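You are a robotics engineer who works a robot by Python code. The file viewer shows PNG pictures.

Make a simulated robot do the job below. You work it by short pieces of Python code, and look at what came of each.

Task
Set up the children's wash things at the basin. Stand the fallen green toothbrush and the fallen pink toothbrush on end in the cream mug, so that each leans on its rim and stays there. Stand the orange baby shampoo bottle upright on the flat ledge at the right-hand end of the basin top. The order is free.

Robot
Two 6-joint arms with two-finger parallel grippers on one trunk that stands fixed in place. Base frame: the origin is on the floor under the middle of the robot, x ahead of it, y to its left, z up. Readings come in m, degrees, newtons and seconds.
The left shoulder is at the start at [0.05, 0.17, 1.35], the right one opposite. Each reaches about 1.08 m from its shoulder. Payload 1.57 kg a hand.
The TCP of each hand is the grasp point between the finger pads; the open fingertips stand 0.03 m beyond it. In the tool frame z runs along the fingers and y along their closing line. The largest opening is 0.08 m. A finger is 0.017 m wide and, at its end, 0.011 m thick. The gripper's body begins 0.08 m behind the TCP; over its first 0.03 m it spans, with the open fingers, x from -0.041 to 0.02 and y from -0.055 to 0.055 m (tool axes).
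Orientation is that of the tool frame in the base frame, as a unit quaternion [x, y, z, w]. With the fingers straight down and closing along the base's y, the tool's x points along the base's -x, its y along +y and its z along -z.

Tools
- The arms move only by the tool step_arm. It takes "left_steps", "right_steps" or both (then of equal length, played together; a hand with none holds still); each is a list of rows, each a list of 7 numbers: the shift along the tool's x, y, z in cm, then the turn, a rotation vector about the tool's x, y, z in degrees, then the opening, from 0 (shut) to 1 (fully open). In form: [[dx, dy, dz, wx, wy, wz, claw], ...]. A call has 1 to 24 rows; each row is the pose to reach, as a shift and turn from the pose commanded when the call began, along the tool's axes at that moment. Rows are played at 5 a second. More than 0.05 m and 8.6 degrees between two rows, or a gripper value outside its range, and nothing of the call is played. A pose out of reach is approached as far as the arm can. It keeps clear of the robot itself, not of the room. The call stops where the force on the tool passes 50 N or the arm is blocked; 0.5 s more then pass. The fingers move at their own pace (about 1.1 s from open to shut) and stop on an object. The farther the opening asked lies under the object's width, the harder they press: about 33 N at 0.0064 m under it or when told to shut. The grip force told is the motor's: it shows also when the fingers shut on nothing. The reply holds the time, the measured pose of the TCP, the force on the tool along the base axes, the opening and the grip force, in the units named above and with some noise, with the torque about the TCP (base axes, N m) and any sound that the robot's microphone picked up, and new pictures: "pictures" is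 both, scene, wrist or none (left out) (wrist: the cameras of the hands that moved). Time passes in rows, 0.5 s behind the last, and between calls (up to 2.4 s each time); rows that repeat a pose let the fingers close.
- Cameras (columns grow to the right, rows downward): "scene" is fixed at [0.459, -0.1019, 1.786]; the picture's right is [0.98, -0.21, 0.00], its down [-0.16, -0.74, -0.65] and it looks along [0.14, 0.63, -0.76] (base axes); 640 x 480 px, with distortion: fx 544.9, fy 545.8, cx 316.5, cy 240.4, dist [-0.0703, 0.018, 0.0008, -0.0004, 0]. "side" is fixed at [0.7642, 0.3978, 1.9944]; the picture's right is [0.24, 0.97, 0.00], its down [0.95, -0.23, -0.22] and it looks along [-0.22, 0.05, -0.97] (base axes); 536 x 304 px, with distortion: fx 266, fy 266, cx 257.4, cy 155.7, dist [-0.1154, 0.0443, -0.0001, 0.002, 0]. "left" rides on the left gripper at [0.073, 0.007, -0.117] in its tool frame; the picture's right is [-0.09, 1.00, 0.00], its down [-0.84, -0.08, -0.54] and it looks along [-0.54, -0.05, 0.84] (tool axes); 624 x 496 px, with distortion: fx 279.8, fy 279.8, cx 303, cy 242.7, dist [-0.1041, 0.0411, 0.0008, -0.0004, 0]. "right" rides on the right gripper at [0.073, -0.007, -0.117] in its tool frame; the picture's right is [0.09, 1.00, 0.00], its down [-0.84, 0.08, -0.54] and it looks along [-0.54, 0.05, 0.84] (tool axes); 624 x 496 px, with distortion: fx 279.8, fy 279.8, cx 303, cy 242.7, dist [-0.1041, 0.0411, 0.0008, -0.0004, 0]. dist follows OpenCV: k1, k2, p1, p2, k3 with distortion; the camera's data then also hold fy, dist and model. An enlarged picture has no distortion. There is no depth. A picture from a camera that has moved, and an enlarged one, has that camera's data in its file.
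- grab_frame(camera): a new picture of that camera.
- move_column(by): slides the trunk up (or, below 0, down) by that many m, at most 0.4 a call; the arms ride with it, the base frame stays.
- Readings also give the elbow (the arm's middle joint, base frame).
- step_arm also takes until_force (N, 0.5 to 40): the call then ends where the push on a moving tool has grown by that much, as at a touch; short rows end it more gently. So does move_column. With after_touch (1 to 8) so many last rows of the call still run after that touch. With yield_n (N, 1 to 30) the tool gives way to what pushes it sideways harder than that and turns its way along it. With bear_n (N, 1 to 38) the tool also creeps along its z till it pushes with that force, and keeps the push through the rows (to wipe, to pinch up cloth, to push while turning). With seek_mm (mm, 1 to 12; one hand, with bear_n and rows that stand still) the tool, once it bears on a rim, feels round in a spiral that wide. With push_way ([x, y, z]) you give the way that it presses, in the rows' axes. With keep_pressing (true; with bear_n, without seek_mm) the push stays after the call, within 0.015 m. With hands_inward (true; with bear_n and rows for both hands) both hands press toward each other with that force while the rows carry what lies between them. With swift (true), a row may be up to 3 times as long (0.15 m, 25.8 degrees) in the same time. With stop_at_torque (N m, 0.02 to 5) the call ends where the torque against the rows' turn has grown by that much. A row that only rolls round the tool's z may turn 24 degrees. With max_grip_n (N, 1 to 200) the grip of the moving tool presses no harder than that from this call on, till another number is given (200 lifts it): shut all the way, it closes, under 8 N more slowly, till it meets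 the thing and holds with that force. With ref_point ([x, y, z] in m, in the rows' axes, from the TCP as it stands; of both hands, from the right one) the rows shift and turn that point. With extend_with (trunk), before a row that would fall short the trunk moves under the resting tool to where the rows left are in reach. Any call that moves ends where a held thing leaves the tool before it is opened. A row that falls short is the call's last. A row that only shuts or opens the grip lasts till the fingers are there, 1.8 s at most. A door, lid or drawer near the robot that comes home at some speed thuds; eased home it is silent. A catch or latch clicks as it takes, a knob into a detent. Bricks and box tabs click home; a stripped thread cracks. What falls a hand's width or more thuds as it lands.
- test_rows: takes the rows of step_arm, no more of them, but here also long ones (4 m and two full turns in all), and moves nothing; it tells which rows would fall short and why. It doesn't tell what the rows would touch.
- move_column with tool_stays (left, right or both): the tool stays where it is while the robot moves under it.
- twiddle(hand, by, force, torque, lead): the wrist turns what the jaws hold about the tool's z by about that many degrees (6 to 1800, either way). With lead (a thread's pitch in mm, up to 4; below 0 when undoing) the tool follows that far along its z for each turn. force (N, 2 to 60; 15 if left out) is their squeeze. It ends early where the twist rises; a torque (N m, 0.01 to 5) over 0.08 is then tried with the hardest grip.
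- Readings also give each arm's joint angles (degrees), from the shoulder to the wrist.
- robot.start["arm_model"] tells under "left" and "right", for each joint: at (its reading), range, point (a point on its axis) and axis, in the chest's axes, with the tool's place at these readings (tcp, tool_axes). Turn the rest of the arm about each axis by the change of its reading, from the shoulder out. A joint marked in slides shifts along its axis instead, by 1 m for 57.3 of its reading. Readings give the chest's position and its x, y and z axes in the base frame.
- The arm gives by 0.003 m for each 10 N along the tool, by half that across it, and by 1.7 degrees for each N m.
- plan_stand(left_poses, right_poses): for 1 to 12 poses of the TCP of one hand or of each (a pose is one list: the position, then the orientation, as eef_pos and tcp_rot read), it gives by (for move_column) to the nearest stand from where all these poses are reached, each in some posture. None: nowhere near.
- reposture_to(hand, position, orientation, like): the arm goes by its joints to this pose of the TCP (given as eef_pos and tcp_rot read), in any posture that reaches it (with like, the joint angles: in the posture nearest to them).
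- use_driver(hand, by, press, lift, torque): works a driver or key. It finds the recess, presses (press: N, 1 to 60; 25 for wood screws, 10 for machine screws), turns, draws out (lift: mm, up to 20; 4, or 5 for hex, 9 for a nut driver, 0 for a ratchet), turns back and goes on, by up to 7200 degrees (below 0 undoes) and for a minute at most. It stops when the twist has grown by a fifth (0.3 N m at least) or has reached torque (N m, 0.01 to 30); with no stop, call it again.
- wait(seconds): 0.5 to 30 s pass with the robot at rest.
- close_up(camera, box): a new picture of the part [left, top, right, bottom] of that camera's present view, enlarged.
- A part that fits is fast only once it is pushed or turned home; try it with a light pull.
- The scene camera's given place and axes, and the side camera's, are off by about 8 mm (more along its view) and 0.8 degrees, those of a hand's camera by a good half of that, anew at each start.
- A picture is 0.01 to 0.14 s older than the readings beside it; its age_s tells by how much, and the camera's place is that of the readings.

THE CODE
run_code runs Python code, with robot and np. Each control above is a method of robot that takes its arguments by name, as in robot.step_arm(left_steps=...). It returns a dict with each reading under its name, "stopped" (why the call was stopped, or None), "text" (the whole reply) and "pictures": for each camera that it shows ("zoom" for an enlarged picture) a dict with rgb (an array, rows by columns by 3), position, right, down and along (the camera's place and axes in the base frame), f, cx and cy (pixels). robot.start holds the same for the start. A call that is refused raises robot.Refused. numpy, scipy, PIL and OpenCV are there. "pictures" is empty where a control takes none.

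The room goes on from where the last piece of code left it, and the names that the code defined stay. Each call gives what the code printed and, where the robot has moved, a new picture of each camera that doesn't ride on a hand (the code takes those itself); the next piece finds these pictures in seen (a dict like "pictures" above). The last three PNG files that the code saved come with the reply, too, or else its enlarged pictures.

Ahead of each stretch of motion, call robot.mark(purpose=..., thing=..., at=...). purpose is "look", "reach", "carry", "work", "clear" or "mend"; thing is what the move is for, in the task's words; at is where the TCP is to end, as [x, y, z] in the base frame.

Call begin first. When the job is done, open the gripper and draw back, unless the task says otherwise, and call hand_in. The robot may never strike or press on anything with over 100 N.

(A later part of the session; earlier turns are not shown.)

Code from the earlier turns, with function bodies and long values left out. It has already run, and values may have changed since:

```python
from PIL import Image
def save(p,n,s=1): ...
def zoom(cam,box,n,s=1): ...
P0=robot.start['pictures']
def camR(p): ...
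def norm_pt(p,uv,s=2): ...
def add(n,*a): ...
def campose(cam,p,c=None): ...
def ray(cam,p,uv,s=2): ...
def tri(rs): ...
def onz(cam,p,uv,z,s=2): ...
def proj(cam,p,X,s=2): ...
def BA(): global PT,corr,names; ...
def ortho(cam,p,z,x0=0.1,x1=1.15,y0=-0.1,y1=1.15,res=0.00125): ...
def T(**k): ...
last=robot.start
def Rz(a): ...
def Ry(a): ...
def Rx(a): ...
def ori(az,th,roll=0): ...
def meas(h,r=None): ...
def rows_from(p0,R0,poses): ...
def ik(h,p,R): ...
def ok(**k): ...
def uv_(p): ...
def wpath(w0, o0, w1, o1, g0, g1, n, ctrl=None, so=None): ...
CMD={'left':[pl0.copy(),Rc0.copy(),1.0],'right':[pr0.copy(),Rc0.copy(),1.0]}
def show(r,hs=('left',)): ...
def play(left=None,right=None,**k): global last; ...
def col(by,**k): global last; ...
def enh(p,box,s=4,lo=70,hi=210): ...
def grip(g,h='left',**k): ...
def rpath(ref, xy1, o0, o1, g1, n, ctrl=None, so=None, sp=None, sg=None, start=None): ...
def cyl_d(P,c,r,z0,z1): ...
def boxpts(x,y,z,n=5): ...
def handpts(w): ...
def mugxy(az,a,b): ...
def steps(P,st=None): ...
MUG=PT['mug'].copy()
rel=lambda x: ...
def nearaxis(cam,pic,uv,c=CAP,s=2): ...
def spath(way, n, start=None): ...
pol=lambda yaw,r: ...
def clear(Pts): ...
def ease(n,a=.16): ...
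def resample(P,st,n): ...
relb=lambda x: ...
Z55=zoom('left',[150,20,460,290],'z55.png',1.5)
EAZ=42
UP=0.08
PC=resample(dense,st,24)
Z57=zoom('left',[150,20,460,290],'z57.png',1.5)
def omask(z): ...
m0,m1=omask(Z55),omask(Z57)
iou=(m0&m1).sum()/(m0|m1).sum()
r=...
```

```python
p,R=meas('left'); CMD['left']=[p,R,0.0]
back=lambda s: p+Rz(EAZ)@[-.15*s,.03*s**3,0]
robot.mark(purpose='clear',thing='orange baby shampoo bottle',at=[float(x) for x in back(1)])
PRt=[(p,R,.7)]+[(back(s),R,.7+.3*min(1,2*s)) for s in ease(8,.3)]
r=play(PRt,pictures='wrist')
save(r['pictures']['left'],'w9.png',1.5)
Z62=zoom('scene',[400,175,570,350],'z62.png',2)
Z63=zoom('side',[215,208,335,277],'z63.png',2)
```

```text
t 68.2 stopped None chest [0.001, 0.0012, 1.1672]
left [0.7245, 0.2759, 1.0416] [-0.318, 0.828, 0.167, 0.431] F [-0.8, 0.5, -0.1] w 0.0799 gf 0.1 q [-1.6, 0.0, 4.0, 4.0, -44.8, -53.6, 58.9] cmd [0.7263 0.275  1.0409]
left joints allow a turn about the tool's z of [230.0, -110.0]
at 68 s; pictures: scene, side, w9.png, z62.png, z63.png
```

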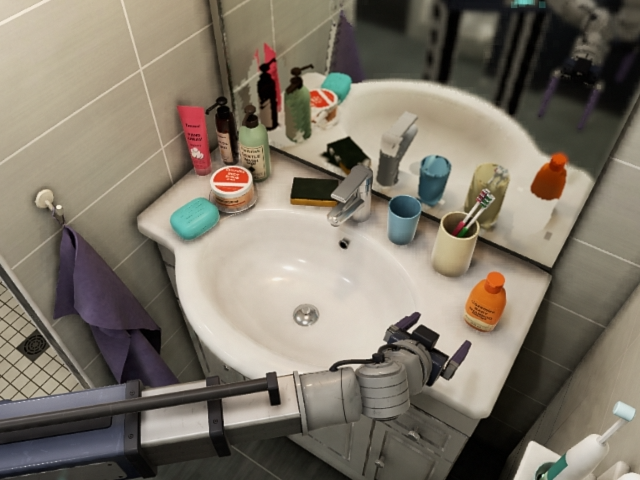

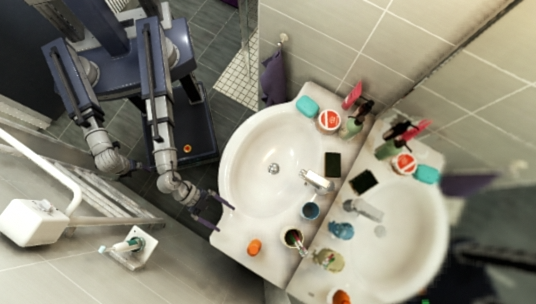

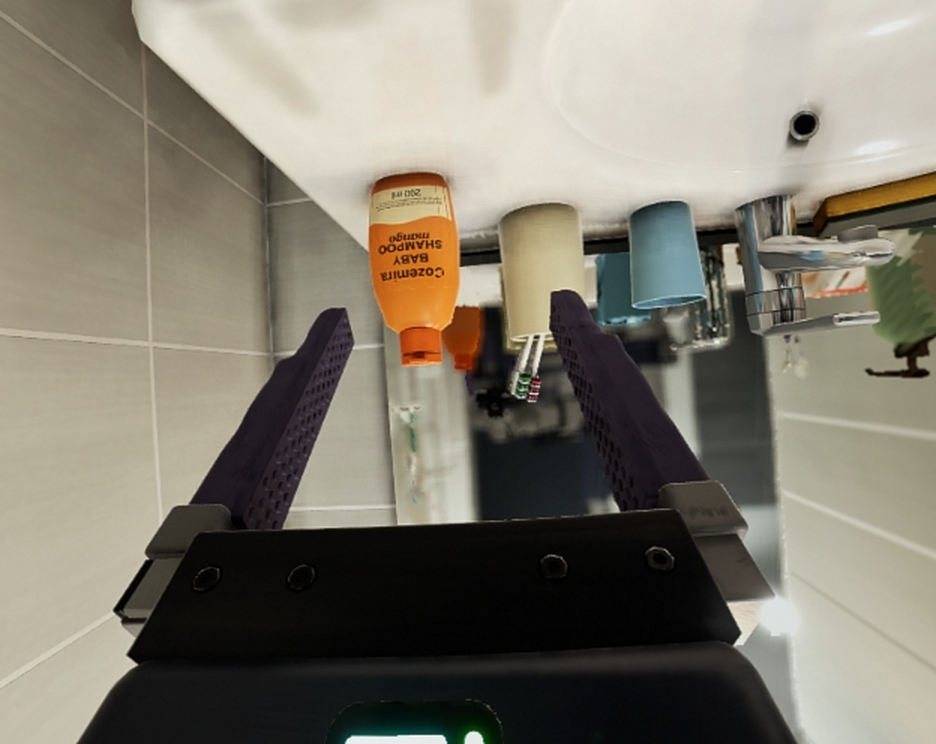

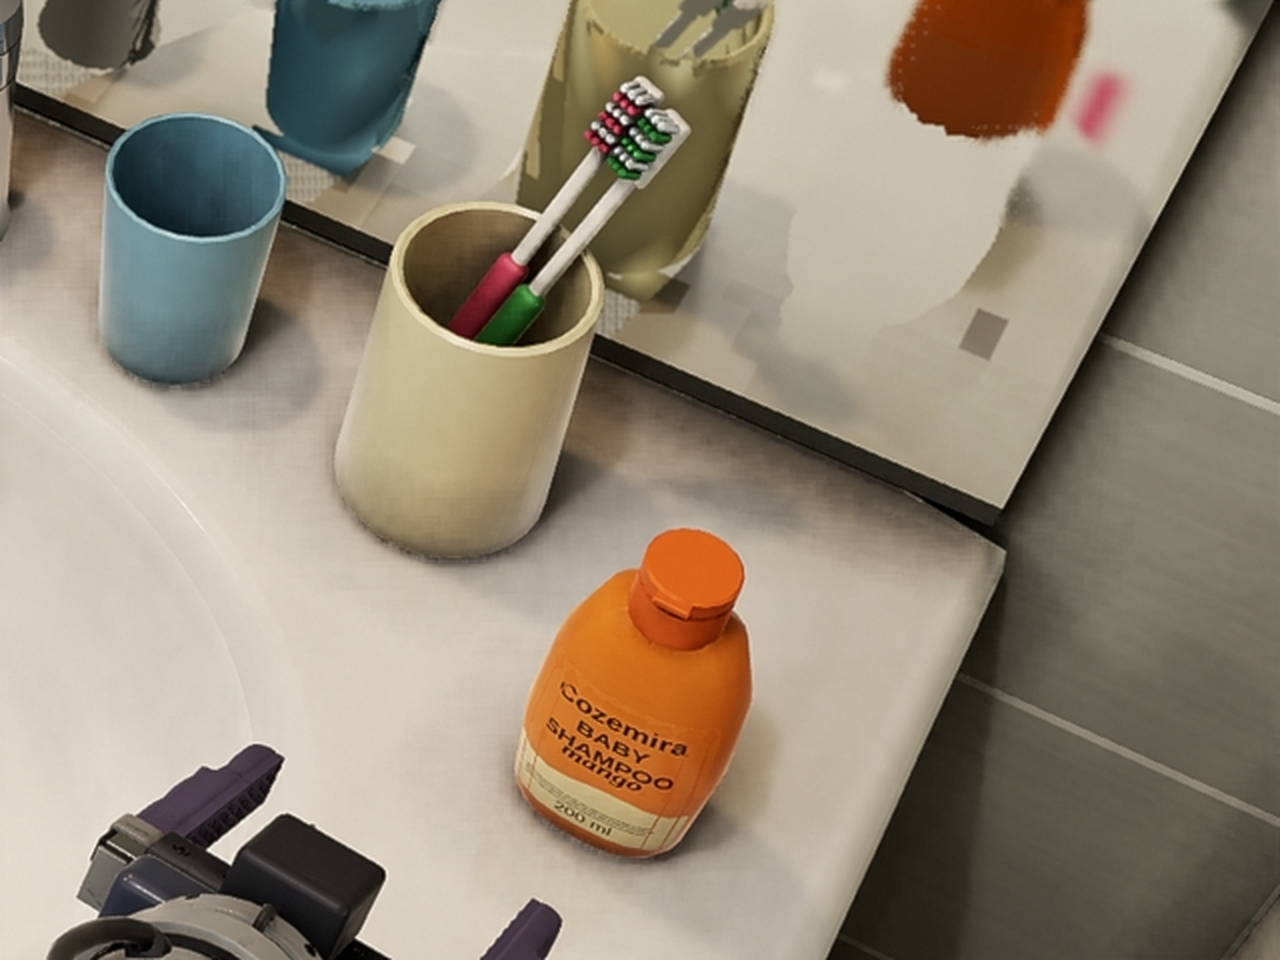

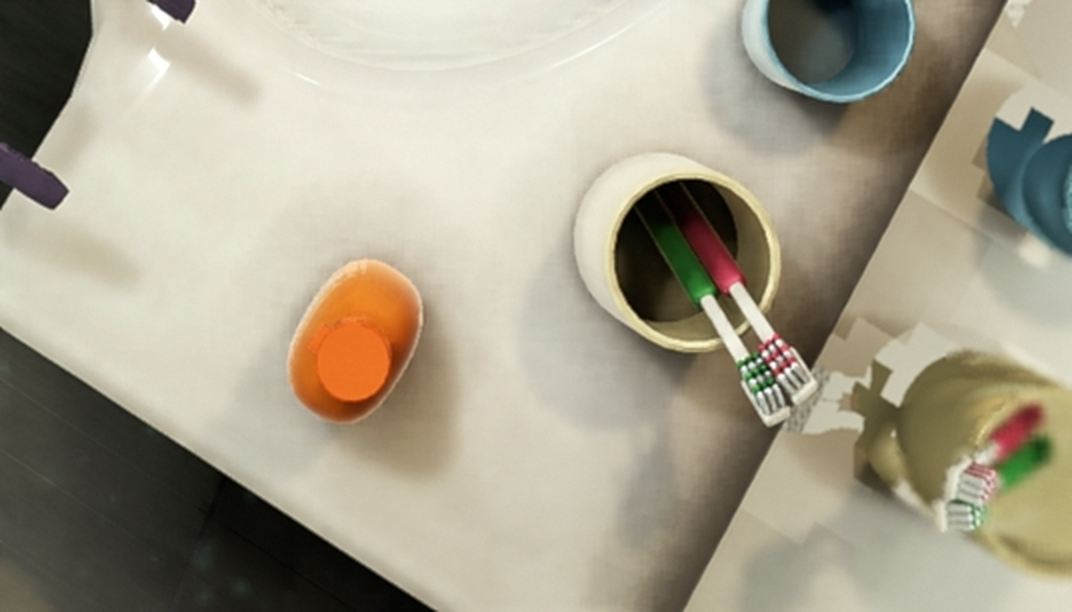

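```python
for nm,a,b,c,d_ in (('green',(680,120),(777,418),(533,291),(706,299)),('pink',(651,88),(807,396),(517,260),(735,286))):
    t,e1=tri([ray('scene',Z62,a),ray('side',Z63,b)]); j,e2=tri([ray('scene',Z62,c),ray('side',Z63,d_)]); d=(t-j)/np.linalg.norm(t-j)
    rim=j+d*(MUG[2]-j[2])/d[2]
    print(nm,'lean',np.degrees(np.arccos(d[2])).round(1),'foot z',(t-.185*d)[2].round(4),'neck axis radius at rim',np.linalg.norm((rim-MUG)[:2]).round(4),e1,e2)
c,e=tri([ray('scene',Z62,(694,569)),ray('side',Z63,(353,365))]); print('cap',c,uv_(c),e)
print('mug shift',onz('side',Z63,(693,261),MUG[2])-MUG)
a=np.asarray(P0['scene']['rgb']).astype(float); b=np.asarray(seen['scene']['rgb']).astype(float)
Image.fromarray(((a+b)/2).astype('uint8')).resize((1280,960),Image.LANCZOS).save('blend.png')
```

```text
green lean 30.2 foot z 0.9115 neck axis radius at rim 0.0241 [0.3, 0.3] [0.4, 0.4]
pink lean 28.0 foot z 0.9118 neck axis radius at rim 0.0248 [0.4, 0.4] [0.0, 0.0]
cap [0.8662 0.3618 1.0367] [0.3567 0.8683 1.0367] [0.7, 0.7]
mug shift [ 0.0004 -0.0006  0.    ]
at 68 s; pictures: blend.png
```

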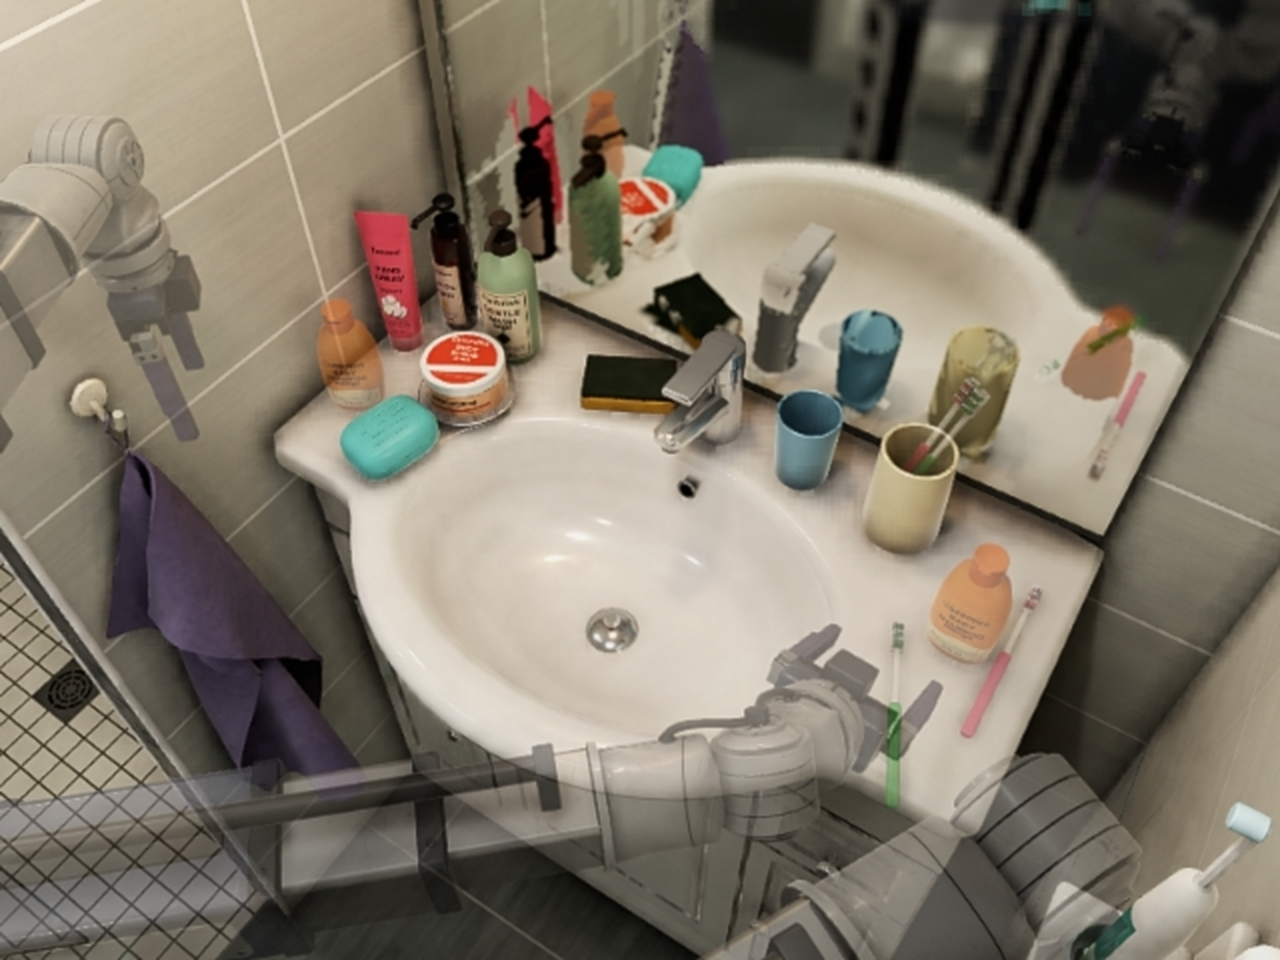

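Request:
hand_in()

```text
Handed in.
```

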